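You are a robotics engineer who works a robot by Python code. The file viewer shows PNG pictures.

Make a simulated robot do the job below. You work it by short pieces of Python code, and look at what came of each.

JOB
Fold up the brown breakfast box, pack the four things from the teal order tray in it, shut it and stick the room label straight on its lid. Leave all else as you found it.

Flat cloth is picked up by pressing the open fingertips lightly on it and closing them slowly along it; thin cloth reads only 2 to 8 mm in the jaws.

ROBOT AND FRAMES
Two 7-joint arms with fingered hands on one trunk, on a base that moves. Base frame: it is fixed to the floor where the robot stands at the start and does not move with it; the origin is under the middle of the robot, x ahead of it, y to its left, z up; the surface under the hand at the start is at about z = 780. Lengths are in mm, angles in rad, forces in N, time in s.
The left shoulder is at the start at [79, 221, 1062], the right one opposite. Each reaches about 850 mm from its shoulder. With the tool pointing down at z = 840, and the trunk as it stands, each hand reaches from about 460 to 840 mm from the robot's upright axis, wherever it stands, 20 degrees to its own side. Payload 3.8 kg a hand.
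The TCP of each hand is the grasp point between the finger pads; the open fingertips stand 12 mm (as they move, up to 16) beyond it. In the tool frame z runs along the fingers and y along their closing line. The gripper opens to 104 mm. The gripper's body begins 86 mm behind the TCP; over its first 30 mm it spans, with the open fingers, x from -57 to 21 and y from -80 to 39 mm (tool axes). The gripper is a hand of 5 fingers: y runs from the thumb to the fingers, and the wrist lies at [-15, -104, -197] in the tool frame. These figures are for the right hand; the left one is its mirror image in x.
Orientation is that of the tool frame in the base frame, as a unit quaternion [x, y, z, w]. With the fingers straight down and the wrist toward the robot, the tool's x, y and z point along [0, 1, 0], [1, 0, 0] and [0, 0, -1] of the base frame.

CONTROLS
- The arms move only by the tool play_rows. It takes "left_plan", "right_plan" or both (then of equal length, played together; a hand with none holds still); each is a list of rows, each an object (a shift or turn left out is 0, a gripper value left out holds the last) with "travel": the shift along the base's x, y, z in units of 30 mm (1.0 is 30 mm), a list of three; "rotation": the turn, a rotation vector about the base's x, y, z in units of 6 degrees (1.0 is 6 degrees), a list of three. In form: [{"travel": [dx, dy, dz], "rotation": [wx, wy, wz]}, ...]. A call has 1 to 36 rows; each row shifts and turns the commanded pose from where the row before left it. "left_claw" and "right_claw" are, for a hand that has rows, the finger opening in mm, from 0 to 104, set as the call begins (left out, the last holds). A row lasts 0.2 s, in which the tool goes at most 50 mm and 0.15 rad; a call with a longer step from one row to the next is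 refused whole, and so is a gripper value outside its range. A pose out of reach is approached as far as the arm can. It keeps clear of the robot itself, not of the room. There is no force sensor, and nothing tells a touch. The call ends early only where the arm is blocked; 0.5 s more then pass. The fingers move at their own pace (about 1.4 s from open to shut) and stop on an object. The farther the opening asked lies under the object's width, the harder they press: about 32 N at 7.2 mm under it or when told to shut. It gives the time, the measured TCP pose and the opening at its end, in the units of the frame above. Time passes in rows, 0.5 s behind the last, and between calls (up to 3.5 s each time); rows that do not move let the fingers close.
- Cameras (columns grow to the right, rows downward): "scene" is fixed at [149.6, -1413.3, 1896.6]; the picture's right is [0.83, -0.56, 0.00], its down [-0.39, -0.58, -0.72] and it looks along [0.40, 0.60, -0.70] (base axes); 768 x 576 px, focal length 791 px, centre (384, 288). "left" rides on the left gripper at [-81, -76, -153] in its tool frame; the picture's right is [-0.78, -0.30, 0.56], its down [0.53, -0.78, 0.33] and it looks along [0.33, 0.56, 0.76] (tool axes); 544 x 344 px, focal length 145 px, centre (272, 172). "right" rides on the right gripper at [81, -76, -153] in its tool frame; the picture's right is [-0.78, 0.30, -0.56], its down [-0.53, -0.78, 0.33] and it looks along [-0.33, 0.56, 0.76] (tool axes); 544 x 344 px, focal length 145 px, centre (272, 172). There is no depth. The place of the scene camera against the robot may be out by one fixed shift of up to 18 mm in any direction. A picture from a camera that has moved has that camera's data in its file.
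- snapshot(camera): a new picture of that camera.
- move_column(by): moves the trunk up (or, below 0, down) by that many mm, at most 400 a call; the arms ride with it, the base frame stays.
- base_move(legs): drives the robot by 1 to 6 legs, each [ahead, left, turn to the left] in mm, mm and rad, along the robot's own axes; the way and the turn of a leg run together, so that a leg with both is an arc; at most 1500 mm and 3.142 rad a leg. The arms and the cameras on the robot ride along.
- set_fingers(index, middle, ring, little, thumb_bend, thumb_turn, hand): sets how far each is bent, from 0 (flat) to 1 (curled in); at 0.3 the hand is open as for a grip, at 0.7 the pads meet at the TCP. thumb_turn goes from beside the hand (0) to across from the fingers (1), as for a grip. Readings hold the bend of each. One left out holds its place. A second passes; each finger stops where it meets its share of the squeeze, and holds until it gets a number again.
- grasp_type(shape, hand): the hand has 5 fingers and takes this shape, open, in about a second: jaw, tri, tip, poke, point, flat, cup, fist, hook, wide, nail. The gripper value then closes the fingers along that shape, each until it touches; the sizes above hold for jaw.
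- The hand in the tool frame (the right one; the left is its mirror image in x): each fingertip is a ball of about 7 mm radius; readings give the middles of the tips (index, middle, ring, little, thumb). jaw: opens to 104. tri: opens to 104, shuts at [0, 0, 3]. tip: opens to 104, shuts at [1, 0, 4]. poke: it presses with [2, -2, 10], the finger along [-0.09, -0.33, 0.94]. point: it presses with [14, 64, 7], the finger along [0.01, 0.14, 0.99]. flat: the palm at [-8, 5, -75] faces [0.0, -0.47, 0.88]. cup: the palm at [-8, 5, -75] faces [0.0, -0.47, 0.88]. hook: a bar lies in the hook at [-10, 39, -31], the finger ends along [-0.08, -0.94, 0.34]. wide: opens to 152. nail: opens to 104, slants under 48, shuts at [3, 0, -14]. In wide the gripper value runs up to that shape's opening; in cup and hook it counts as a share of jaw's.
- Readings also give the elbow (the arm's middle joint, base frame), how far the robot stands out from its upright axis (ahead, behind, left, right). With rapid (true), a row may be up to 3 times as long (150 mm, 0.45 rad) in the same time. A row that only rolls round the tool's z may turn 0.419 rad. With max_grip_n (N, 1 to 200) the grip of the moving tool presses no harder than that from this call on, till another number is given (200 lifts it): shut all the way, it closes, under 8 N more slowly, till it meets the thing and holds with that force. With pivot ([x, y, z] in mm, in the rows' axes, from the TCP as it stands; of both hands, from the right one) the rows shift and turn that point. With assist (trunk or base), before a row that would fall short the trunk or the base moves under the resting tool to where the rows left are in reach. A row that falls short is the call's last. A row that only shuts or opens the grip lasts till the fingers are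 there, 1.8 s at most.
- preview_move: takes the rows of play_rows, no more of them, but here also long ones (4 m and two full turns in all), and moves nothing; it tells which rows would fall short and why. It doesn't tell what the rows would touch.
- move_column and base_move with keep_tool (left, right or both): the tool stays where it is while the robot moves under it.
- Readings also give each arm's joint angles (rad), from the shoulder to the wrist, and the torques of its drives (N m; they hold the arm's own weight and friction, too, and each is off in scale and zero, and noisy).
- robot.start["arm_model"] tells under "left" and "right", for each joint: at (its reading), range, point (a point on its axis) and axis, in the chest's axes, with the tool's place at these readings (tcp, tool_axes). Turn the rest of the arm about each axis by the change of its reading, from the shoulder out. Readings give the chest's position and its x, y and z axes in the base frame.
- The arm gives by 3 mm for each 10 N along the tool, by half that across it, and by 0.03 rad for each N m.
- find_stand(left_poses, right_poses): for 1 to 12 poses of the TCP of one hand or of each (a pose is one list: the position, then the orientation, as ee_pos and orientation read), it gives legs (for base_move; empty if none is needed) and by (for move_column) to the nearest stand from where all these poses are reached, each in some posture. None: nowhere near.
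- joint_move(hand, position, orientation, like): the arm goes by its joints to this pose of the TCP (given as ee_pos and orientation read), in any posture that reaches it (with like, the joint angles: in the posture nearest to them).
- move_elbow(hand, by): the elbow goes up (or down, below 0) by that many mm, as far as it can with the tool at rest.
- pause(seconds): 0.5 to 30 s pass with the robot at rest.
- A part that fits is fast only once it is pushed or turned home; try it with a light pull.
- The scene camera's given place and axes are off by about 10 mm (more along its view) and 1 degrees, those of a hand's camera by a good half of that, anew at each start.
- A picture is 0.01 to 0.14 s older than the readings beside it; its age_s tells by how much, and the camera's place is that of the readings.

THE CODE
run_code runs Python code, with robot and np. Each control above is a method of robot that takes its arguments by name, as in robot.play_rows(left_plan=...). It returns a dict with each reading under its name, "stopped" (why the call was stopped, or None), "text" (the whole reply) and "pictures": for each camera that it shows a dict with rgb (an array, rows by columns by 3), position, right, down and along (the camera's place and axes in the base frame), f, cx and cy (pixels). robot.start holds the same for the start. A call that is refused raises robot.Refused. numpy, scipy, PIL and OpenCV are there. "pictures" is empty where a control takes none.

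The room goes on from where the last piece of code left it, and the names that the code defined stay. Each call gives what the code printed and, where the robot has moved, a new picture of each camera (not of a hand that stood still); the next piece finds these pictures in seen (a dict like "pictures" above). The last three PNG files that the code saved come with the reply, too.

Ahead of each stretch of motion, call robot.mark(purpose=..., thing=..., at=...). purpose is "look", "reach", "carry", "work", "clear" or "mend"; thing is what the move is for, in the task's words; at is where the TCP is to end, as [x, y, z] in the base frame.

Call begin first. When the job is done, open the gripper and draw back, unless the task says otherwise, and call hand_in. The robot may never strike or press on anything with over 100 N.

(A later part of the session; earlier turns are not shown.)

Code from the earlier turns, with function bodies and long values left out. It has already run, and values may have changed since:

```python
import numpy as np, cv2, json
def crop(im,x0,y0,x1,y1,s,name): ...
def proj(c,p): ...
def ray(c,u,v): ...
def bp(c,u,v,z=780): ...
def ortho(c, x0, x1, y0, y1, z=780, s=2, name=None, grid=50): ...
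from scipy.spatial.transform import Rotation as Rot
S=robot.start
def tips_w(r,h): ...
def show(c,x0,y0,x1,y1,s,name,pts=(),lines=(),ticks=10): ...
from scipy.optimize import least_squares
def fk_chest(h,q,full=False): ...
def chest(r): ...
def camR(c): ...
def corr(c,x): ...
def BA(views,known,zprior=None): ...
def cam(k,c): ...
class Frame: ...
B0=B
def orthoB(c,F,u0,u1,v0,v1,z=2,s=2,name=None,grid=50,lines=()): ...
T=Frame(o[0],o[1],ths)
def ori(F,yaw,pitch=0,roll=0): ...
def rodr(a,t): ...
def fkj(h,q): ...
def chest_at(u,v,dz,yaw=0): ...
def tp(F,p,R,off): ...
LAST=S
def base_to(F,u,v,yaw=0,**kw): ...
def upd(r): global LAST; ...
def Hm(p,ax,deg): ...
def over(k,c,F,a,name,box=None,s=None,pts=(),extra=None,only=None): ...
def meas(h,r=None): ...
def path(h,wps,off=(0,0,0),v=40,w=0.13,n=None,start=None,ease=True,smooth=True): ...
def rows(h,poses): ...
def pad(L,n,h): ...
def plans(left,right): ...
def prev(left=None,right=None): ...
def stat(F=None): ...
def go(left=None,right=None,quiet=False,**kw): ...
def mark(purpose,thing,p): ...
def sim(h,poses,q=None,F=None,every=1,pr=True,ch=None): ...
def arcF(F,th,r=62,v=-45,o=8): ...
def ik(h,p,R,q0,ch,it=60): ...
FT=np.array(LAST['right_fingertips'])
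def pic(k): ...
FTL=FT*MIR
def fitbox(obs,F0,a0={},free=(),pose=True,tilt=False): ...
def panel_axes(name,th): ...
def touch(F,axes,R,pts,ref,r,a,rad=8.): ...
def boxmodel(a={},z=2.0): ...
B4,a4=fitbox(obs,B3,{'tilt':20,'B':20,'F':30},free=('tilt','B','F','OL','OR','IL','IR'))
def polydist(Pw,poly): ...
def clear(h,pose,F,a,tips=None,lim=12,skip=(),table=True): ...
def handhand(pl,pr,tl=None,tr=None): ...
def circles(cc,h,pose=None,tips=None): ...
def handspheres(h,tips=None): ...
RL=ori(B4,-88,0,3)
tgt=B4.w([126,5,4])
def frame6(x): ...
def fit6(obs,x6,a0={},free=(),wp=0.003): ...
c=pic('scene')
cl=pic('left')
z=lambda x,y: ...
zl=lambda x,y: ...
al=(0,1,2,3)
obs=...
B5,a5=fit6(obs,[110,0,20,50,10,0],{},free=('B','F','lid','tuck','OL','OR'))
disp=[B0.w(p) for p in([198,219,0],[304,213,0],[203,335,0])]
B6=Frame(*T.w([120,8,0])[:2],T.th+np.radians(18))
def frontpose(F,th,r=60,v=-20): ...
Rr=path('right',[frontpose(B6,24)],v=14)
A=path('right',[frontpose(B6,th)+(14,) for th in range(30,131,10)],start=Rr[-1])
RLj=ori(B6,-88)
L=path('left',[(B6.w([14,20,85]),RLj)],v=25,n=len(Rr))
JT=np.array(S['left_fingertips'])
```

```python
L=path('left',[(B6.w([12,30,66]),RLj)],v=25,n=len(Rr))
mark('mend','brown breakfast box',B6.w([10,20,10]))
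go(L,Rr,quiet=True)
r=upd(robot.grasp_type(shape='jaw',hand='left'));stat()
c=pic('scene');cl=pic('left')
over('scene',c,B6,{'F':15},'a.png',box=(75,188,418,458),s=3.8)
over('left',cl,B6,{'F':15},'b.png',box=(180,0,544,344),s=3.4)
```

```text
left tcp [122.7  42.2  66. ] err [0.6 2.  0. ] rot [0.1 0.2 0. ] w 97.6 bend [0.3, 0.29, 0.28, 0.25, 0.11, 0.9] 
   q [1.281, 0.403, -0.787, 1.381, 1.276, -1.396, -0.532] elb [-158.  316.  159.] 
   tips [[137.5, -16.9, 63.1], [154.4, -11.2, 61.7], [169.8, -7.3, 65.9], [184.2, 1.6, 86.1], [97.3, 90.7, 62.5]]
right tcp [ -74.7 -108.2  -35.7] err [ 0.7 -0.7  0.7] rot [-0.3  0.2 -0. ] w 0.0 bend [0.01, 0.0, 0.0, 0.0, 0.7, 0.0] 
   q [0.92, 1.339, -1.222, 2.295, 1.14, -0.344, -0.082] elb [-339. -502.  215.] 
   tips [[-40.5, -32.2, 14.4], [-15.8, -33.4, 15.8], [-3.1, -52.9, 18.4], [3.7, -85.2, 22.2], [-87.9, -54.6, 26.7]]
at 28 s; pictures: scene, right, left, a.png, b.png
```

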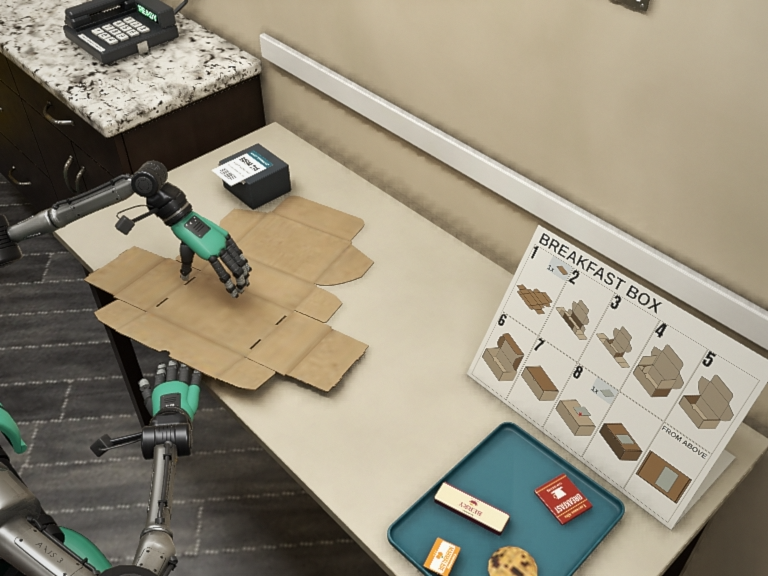

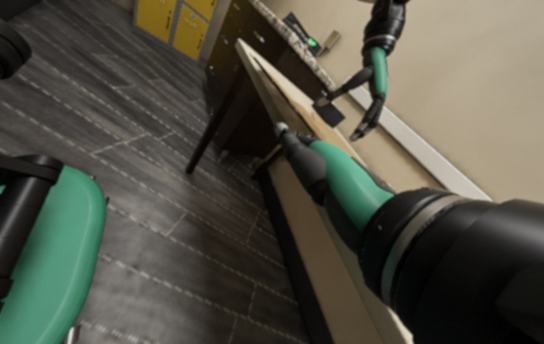

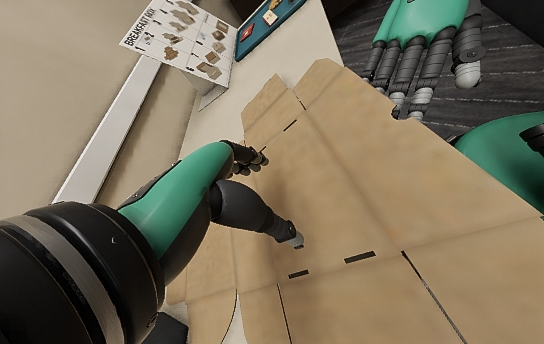

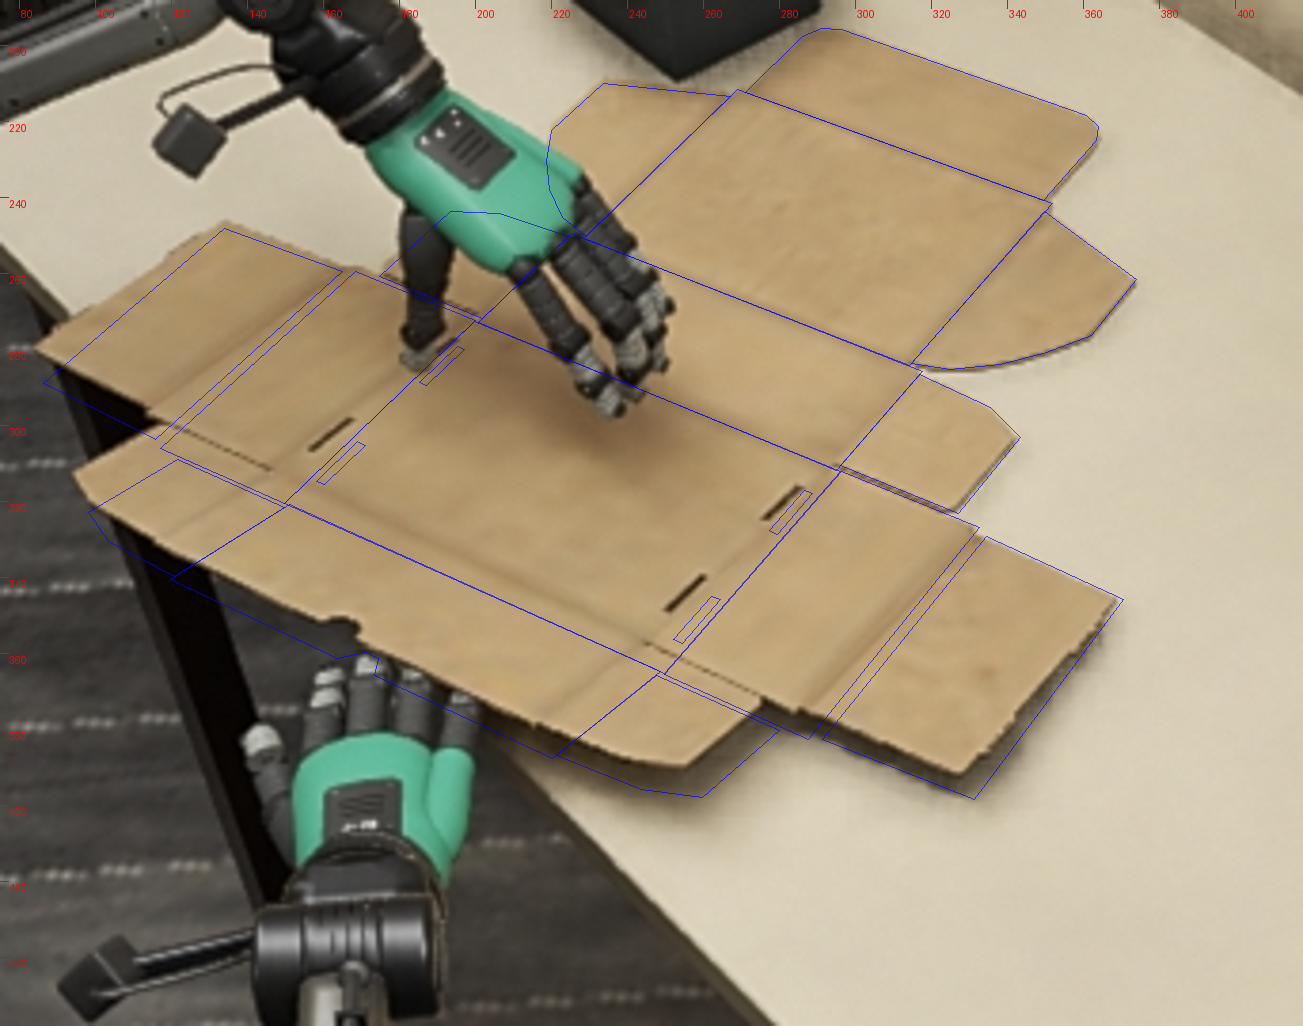

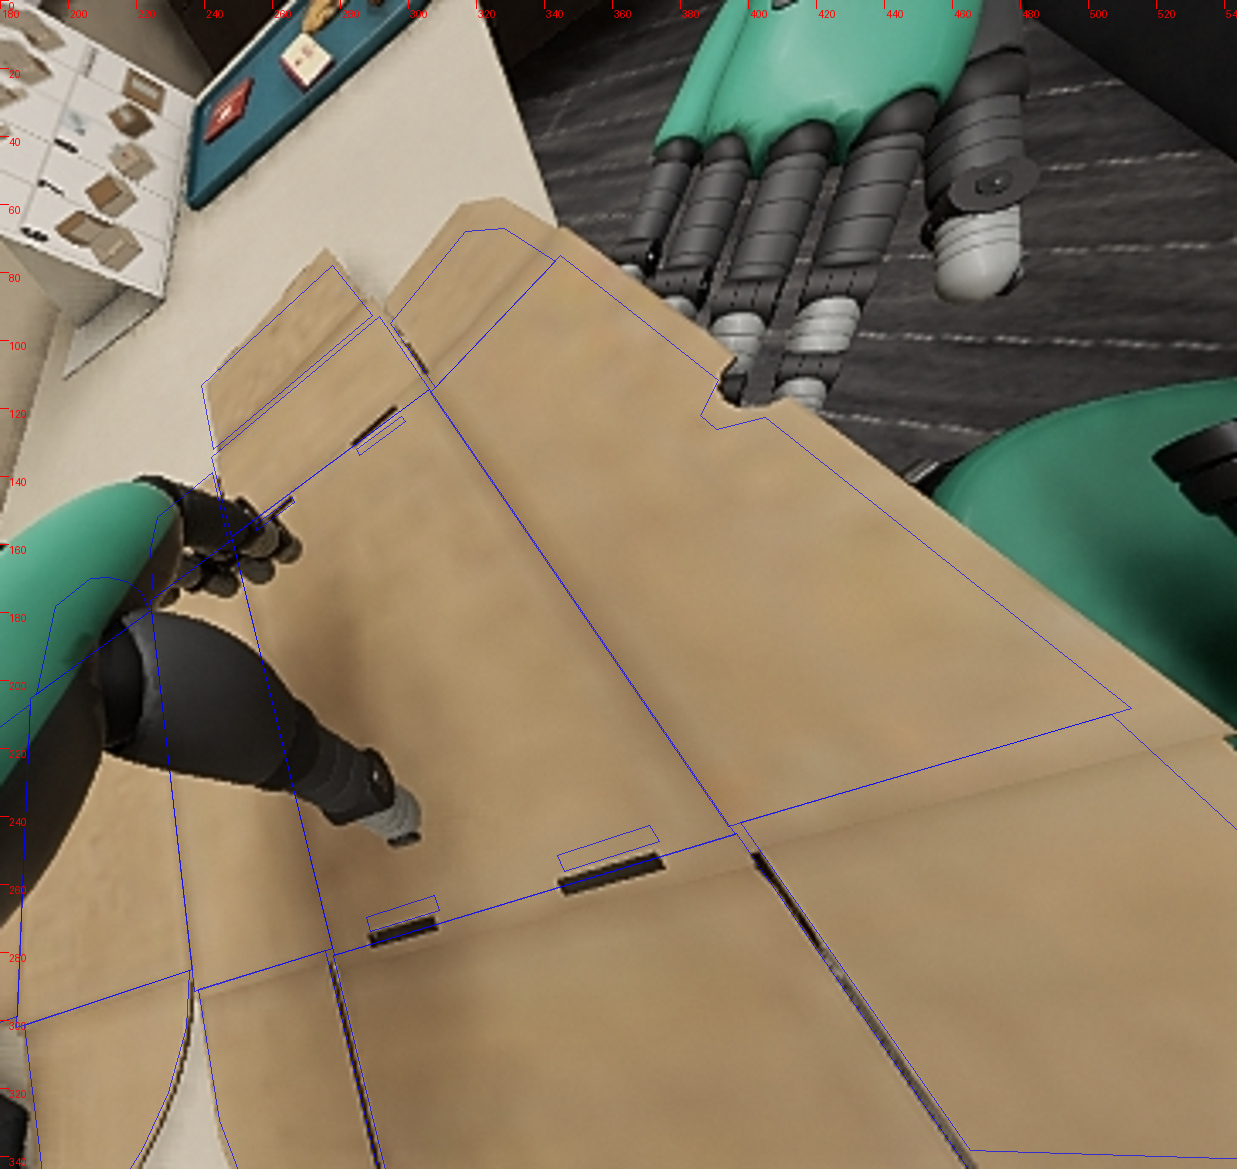

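```python
B6=Frame(*T.w([120,9,0])[:2],T.th+np.radians(18))
L=path('left',[(B6.w([8,20,26]),RLj,18),(B6.w([8,20,7.5]),RLj,8)])
mark('work','brown breakfast box',L[-1][0])
r=go(L);print(r['left_joint torques'])
A=path('right',[frontpose(B6,th,np.interp(th,[24,60],[60,63]),-22)+(12,) for th in list(range(30,111,10))+[115]])
mark('work','front wall of the box',A[-1][0])
r=go(None,A);print(r['left_joint torques'])
c=pic('scene');cl=pic('left')
over('scene',c,B6,{'F':115},'a.png',box=(75,188,418,458),s=3.8)
over('left',cl,B6,{'F':115},'b.png',box=(180,0,544,344),s=3.4)
```

```text
left tcp [122.9  30.8  14.1] err [1.5 0.3 6.6] rot [-1.  -0.6  0.2] w 100.2 bend [0.31, 0.31, 0.29, 0.3, 0.3, 0.97] 
   q [1.192, 0.384, -0.81, 1.356, 1.236, -1.288, -0.581] elb [-170.  310.  136.] 
   tips [[137.6, -25.1, 12.4], [152.7, -19.9, 12.4], [170.1, -15.1, 14.0], [182.2, -7.2, 34.3], [100.9, 86.9, 11.7]]
right tcp [ -75.3 -107.6  -36.6] err [ 0.  -0.1 -0.2] rot [-0.2  0.5 -0.2] w 0.0 bend [0.01, 0.0, 0.0, 0.02, 0.7, 0.0] 
   q [0.92, 1.337, -1.223, 2.292, 1.147, -0.347, -0.084] elb [-341. -499.  216.] 
   tips [[-41.2, -31.7, 14.0], [-15.9, -33.1, 14.8], [-2.7, -51.9, 17.5], [3.4, -85.8, 19.9], [-88.1, -54.0, 25.9]]
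[11.41, 2.45, 0.09, 1.95, -0.53, -0.24, -0.23]
left tcp [123.7  31.2  11.4] err [2.3 0.7 3.9] rot [-0.6 -0.5  0.5] w 92.5 bend [0.31, 0.29, 0.29, 0.3, 0.37, 0.97] 
   q [1.192, 0.386, -0.812, 1.356, 1.229, -1.288, -0.576] elb [-170.  310.  136.] 
   tips [[138.7, -24.5, 9.4], [156.8, -22.1, 8.9], [171.1, -14.4, 11.0], [183.1, -6.6, 31.4], [103.5, 83.1, 8.7]]
right tcp [-13.5 -87.3  35. ] err [-1.8  0.4  4.1] rot [-0.1 -0.3  0.3] w 0.0 bend [0.01, 0.0, 0.0, 0.0, 0.7, 0.0] 
   q [1.234, 1.037, -1.127, 2.162, 1.208, -0.963, 0.127] elb [-260. -460.  197.] 
   tips [[31.0, -6.1, 62.1], [56.2, -8.8, 61.1], [68.6, -26.9, 67.9], [73.5, -60.1, 77.4], [-14.7, -21.1, 85.4]]
[13.26, 1.04, -0.25, 3.09, 0.14, -1.01, -0.12]
at 33 s; pictures: scene, right, left, a.png, b.png
```

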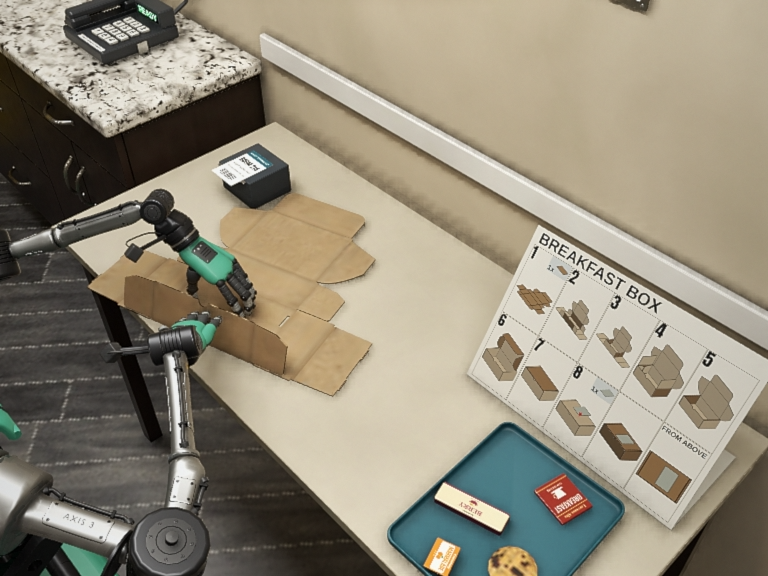

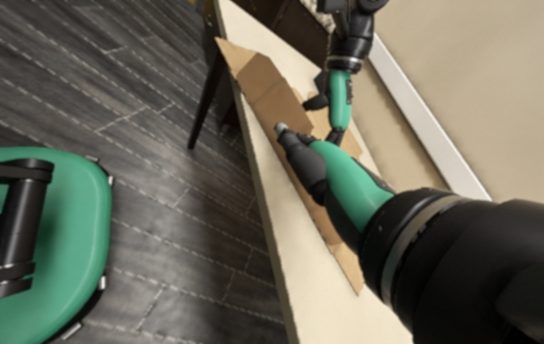

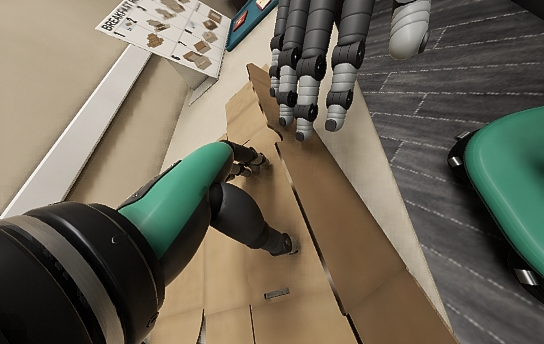

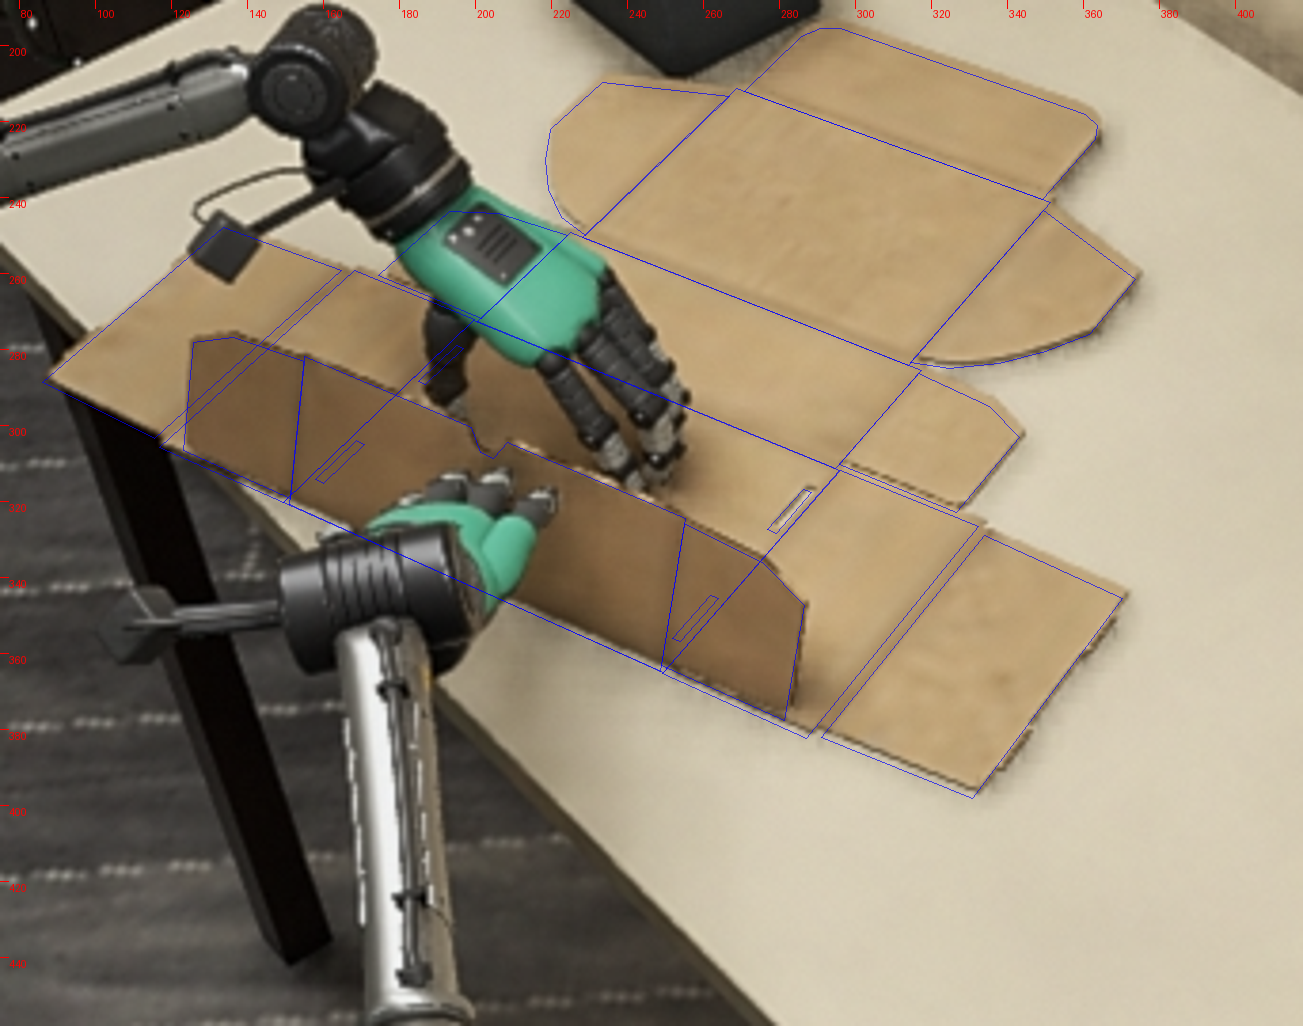

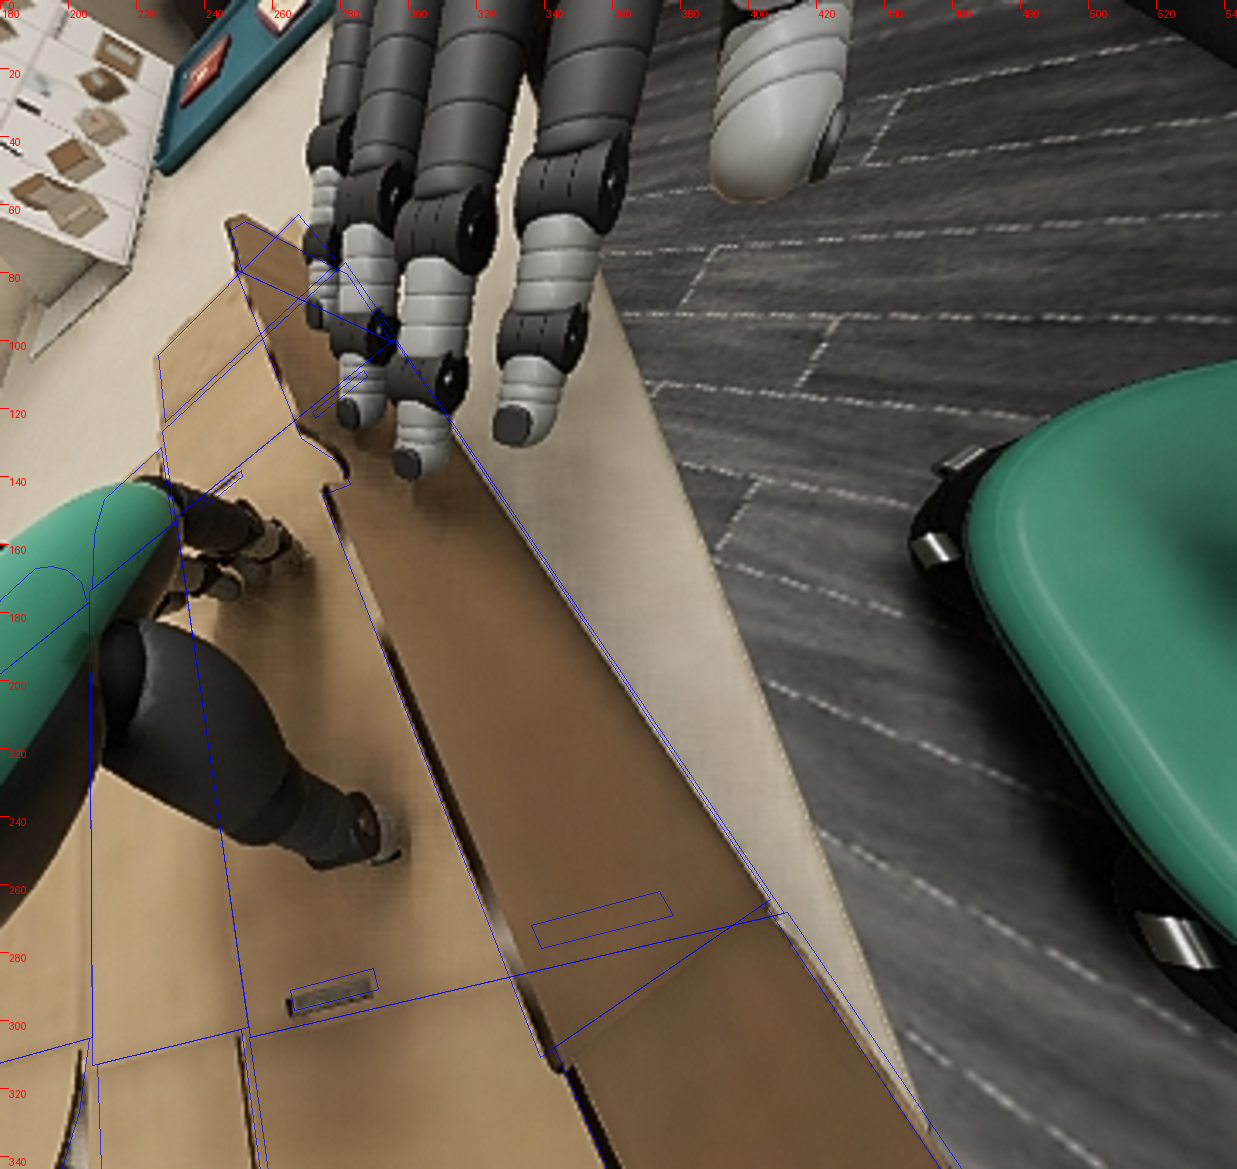

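```python
A=path('right',[frontpose(B6,th,63,-22)+(14,) for th in(100,85,70)])
mark('work','front wall of the box',A[-1][0])
r=go(None,A)
c=pic('scene');cl=pic('left')
B6=Frame(*T.w([121.5,10,0])[:2],T.th+np.radians(18))
over('scene',c,B6,{'F':90},'a.png',box=(75,188,418,458),s=3.8)
over('left',cl,B6,{'F':90},'b.png',box=(180,0,544,344),s=3.4)
```

```text
left tcp [122.9  30.6  13.8] err [1.5 0.1 6.3] rot [-1.  -0.7  0.5] w 94.4 bend [0.31, 0.3, 0.29, 0.3, 0.36, 0.97] 
   q [1.192, 0.384, -0.81, 1.358, 1.23, -1.285, -0.576] elb [-170.  310.  136.] 
   tips [[137.9, -25.2, 12.1], [154.5, -21.6, 10.2], [170.3, -15.1, 13.8], [182.2, -7.2, 34.1], [102.7, 82.4, 10.8]]
right tcp [-54.3 -99.2  12.3] err [-1.3  0.6 -0.1] rot [-0.  -0.3 -0.2] w 0.0 bend [0.01, 0.0, 0.02, 0.0, 0.7, 0.0] 
   q [1.056, 1.265, -1.129, 2.334, 1.126, -0.642, 0.113] elb [-317. -492.  210.] 
   tips [[-13.9, -21.7, 53.3], [11.3, -24.0, 54.3], [21.4, -45.2, 51.2], [28.1, -76.9, 65.5], [-61.2, -39.9, 70.3]]
at 34 s; pictures: scene, right, a.png, b.png
```

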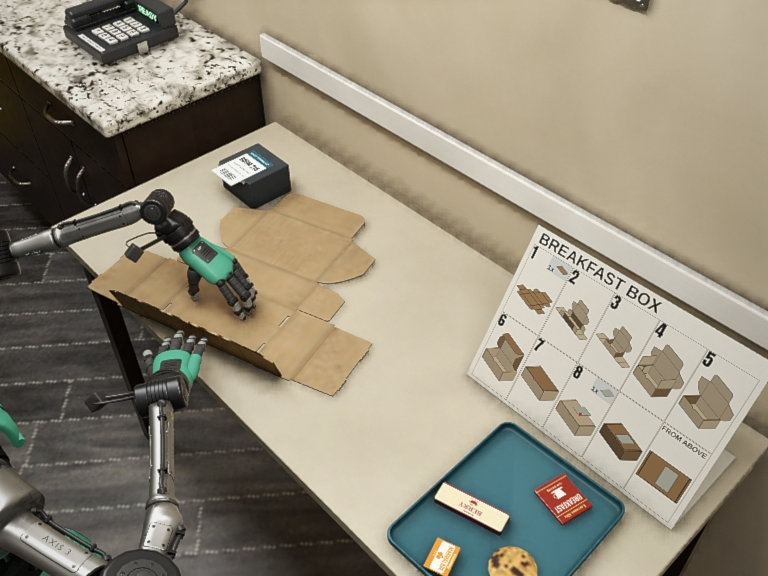

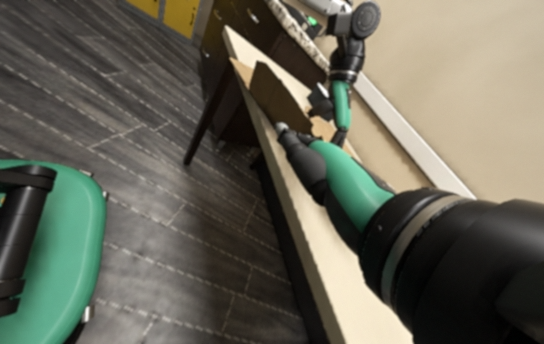

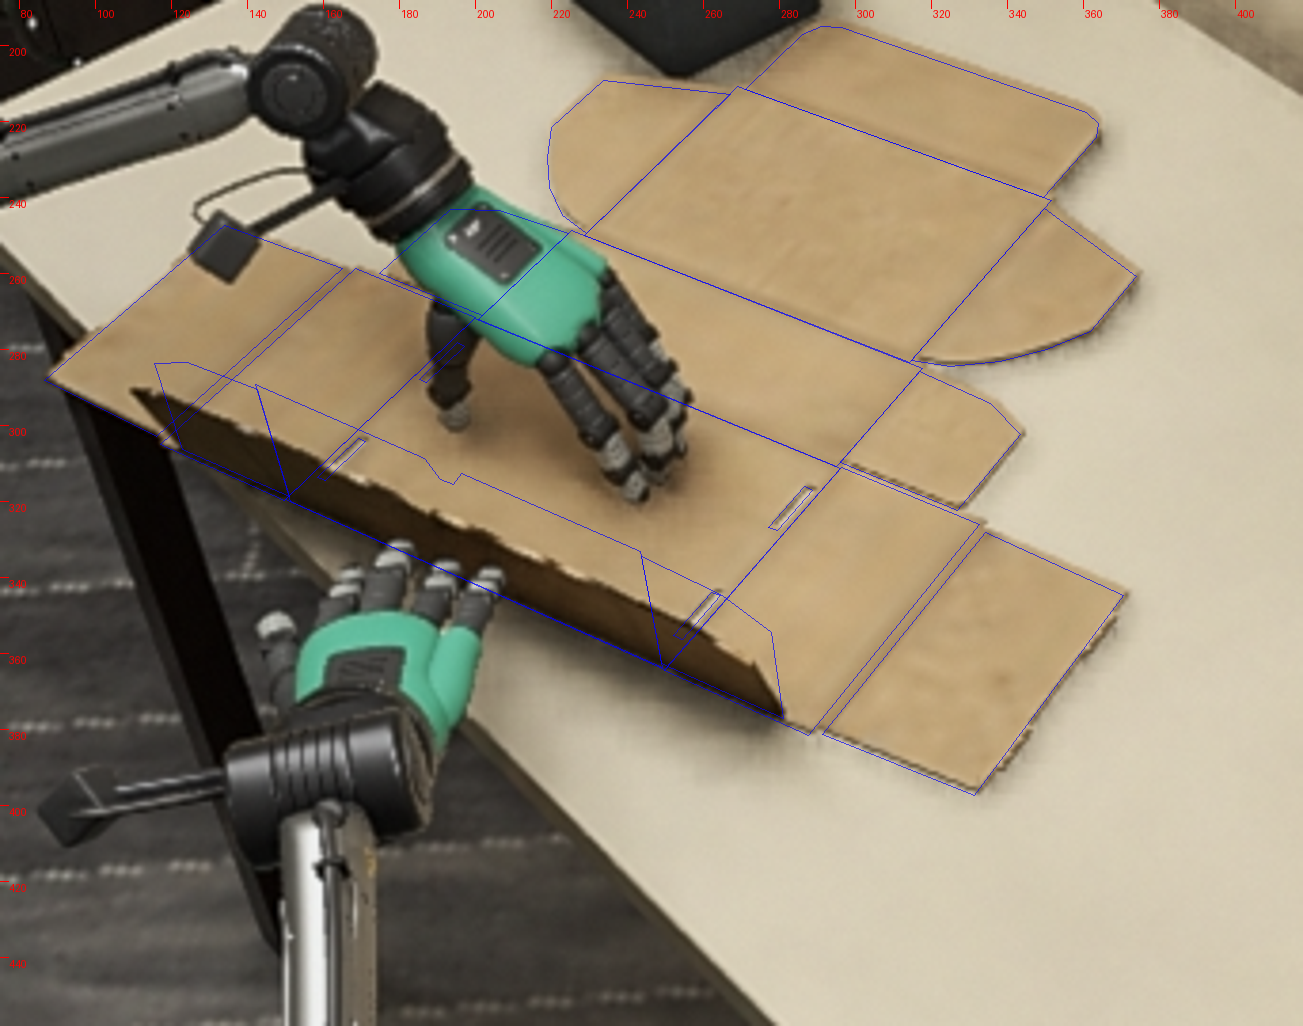

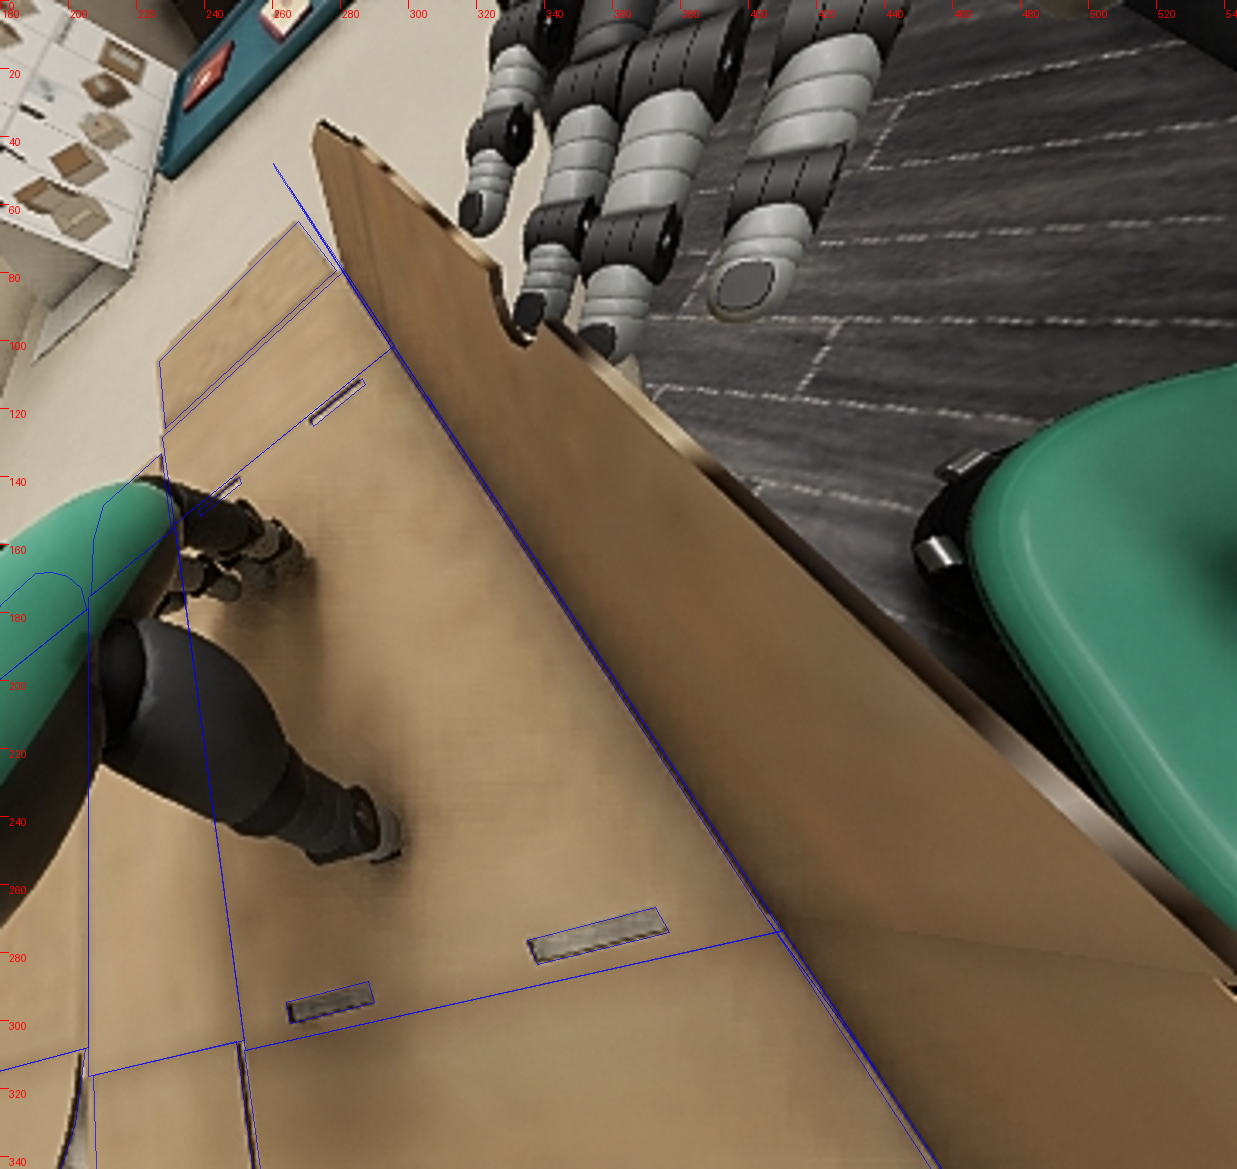

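```python
A=path('right',[frontpose(B6,th,61,-22)+(14,) for th in(55,40)])
r=go(None,A)
c=pic('scene');cl=pic('left')
over('scene',c,B6,{'F':55},'a.png',box=(75,188,418,458),s=3.8)
over('left',cl,B6,{'F':55},'b.png',box=(180,0,544,344),s=3.4)
```

```text
left tcp [123.7  28.7  13.7] err [ 2.3 -1.8  6.2] rot [-1.1 -0.8  0.2] w 99.6 bend [0.31, 0.3, 0.29, 0.3, 0.33, 0.97] 
   q [1.19, 0.384, -0.81, 1.358, 1.232, -1.285, -0.578] elb [-170.  310.  136.] 
   tips [[138.4, -27.1, 12.1], [154.3, -22.7, 10.9], [170.9, -17.1, 13.9], [182.9, -9.3, 34.2], [103.1, 84.7, 10.8]]
right tcp [ -70.6 -107.7  -17.9] err [-1.2 -2.  -0.7] rot [-0.2 -0.2 -0.1] w 0.0 bend [0.01, 0.0, 0.0, 0.0, 0.7, 0.0] 
   q [0.955, 1.337, -1.18, 2.33, 1.112, -0.44, 0.007] elb [-337. -500.  215.] 
   tips [[-34.0, -31.1, 30.6], [-9.5, -32.7, 30.7], [3.1, -51.4, 33.6], [8.9, -85.4, 39.6], [-81.9, -52.1, 43.0]]
at 37 s; pictures: scene, right, left, a.png, b.png
```

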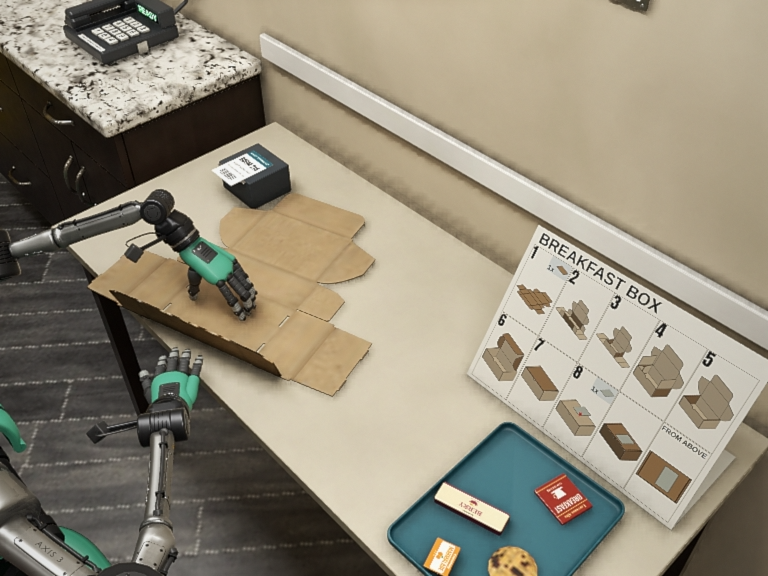

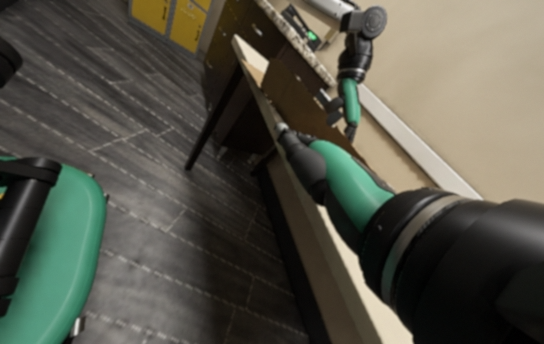

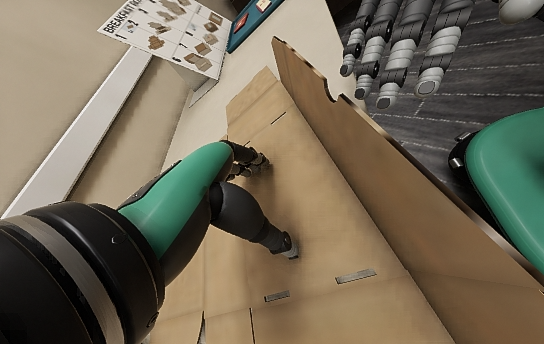

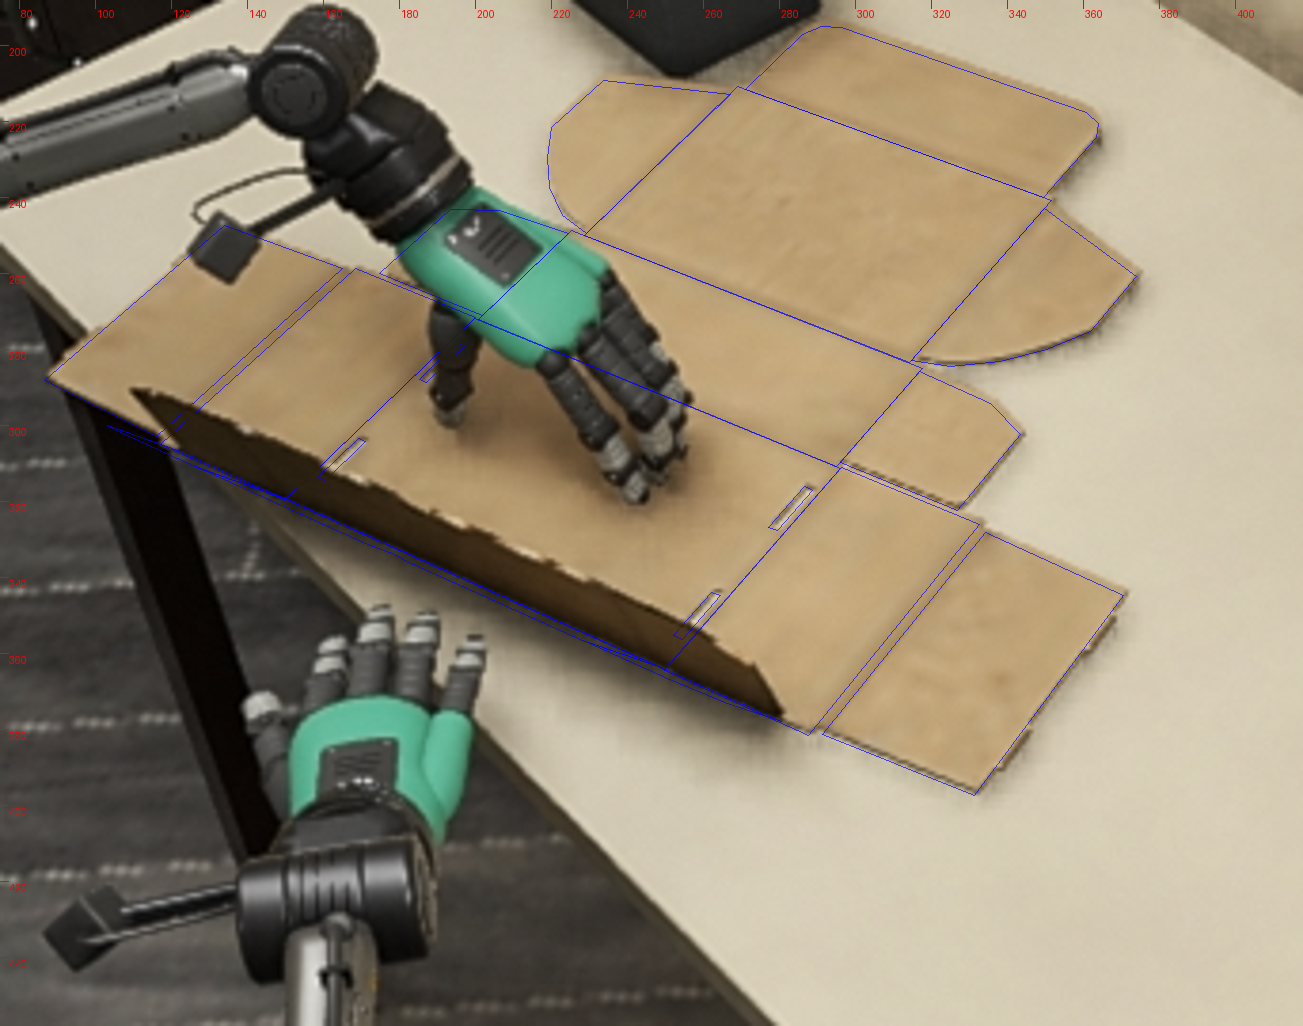

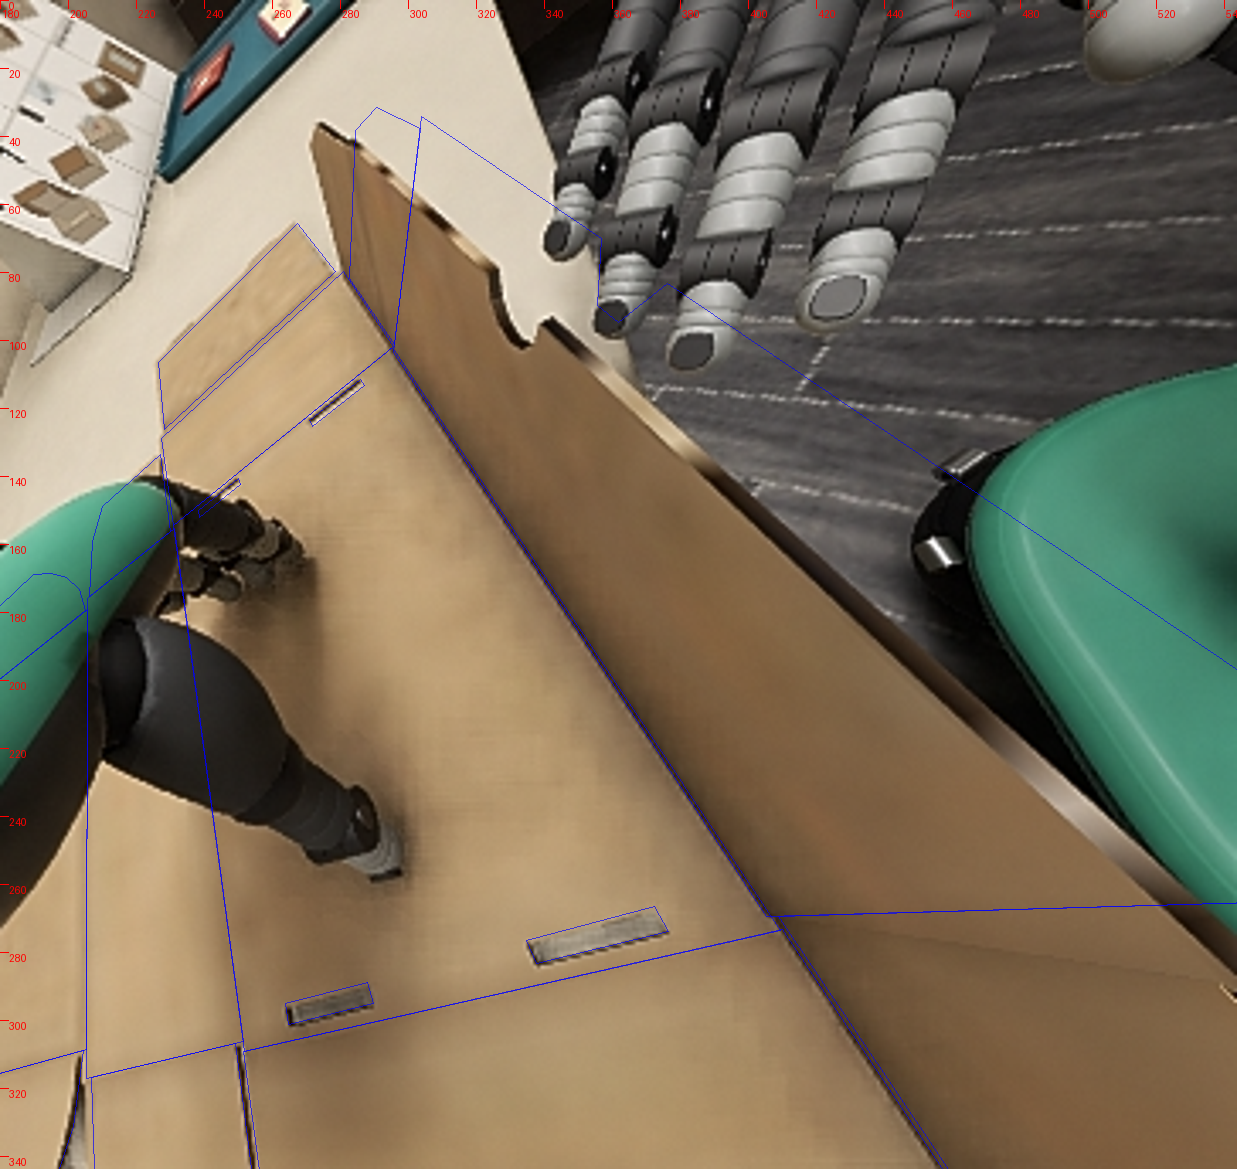

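```python
z=lambda x,y:(75+x/3.8,188+y/3.8);zl=lambda x,y:(180+x/3.4,y/3.4)
obs=[('scene',c,'IR',1,z(977,790)),('scene',c,'IR',2,z(1128,595)),('scene',c,'eFR',2,z(754,663)),('scene',c,'eFL',2,z(131,388)),('scene',c,'slotR41',al,z(793,507)),
('left',cl,'slotL41',al,zl(330,1003)),('left',cl,'slotL-41',al,zl(598,936)),('left',cl,'slotR-41',al,zl(337,402)),('left',cl,'F',2,zl(542,322)),('left',cl,'F',5,zl(491,271))]
B6,a6=fit6(obs,[121,10,18,0,0,0],{'F':72},free=('F',))
B6=Frame(*B6.o[:2],B6.th)
A=path('right',[frontpose(B6,th,62,-22)+(16 if th<100 else 11,) for th in(55,70,85,100,110,120,128,134)])
mark('work','front wall of the box',A[-1][0])
r=go(None,A)
c=pic('scene');cl=pic('left')
over('left',cl,B6,{'F':132},'a.png',box=(180,0,544,344),s=3.4)
A=path('right',[frontpose(B6,th,62,-22)+(16,) for th in(120,105,90,74)])
r=go(None,A,quiet=True)
c=pic('scene');cl=pic('left')
over('left',cl,B6,{'F':88},'b.png',box=(180,0,544,344),s=3.4)
over('scene',c,B6,{'F':88},'c.png',box=(75,188,418,458),s=3.8)
```

```text
u v yaw z pitch roll [121.3  10.   18.3  -0.2   0.5  -0.1] {'F': 72.3} res [-0.2  0.7 -1.  -0.3 -1.2 -0.  -0.9  1.1 -0.5  0.4  0.2  0.2 -0.6 -0.4 -0.6  0.5 -0.1 -0.4 -0.4  0.3]
left tcp [123.6  29.2  13.9] err [ 2.2 -1.3  6.4] rot [-1.  -0.8  0.5] w 96.4 bend [0.31, 0.3, 0.29, 0.3, 0.34, 0.98] 
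   q [1.189, 0.384, -0.81, 1.356, 1.23, -1.281, -0.578] elb [-170.  310.  136.] 
   tips [[138.6, -26.5, 12.2], [154.4, -22.0, 11.0], [171.0, -16.4, 14.0], [182.9, -8.5, 34.4], [102.8, 85.1, 11.1]]
right tcp [  4.6 -83.5  29.3] err [-1.6 -0.2  2.3] rot [ 0.3 -0.2  0.2] w 0.0 bend [0.0, 0.0, 0.01, 0.0, 0.7, 0.0] 
   q [1.272, 0.942, -1.141, 2.054, 1.23, -1.044, 0.089] elb [-236. -443.  190.] 
   tips [[50.8, -0.5, 52.3], [74.9, -3.6, 49.0], [85.6, -22.7, 53.6], [93.1, -54.0, 67.0], [5.0, -14.9, 76.5]]
at 42 s; pictures: scene, right, left, a.png, b.png, c.png
```

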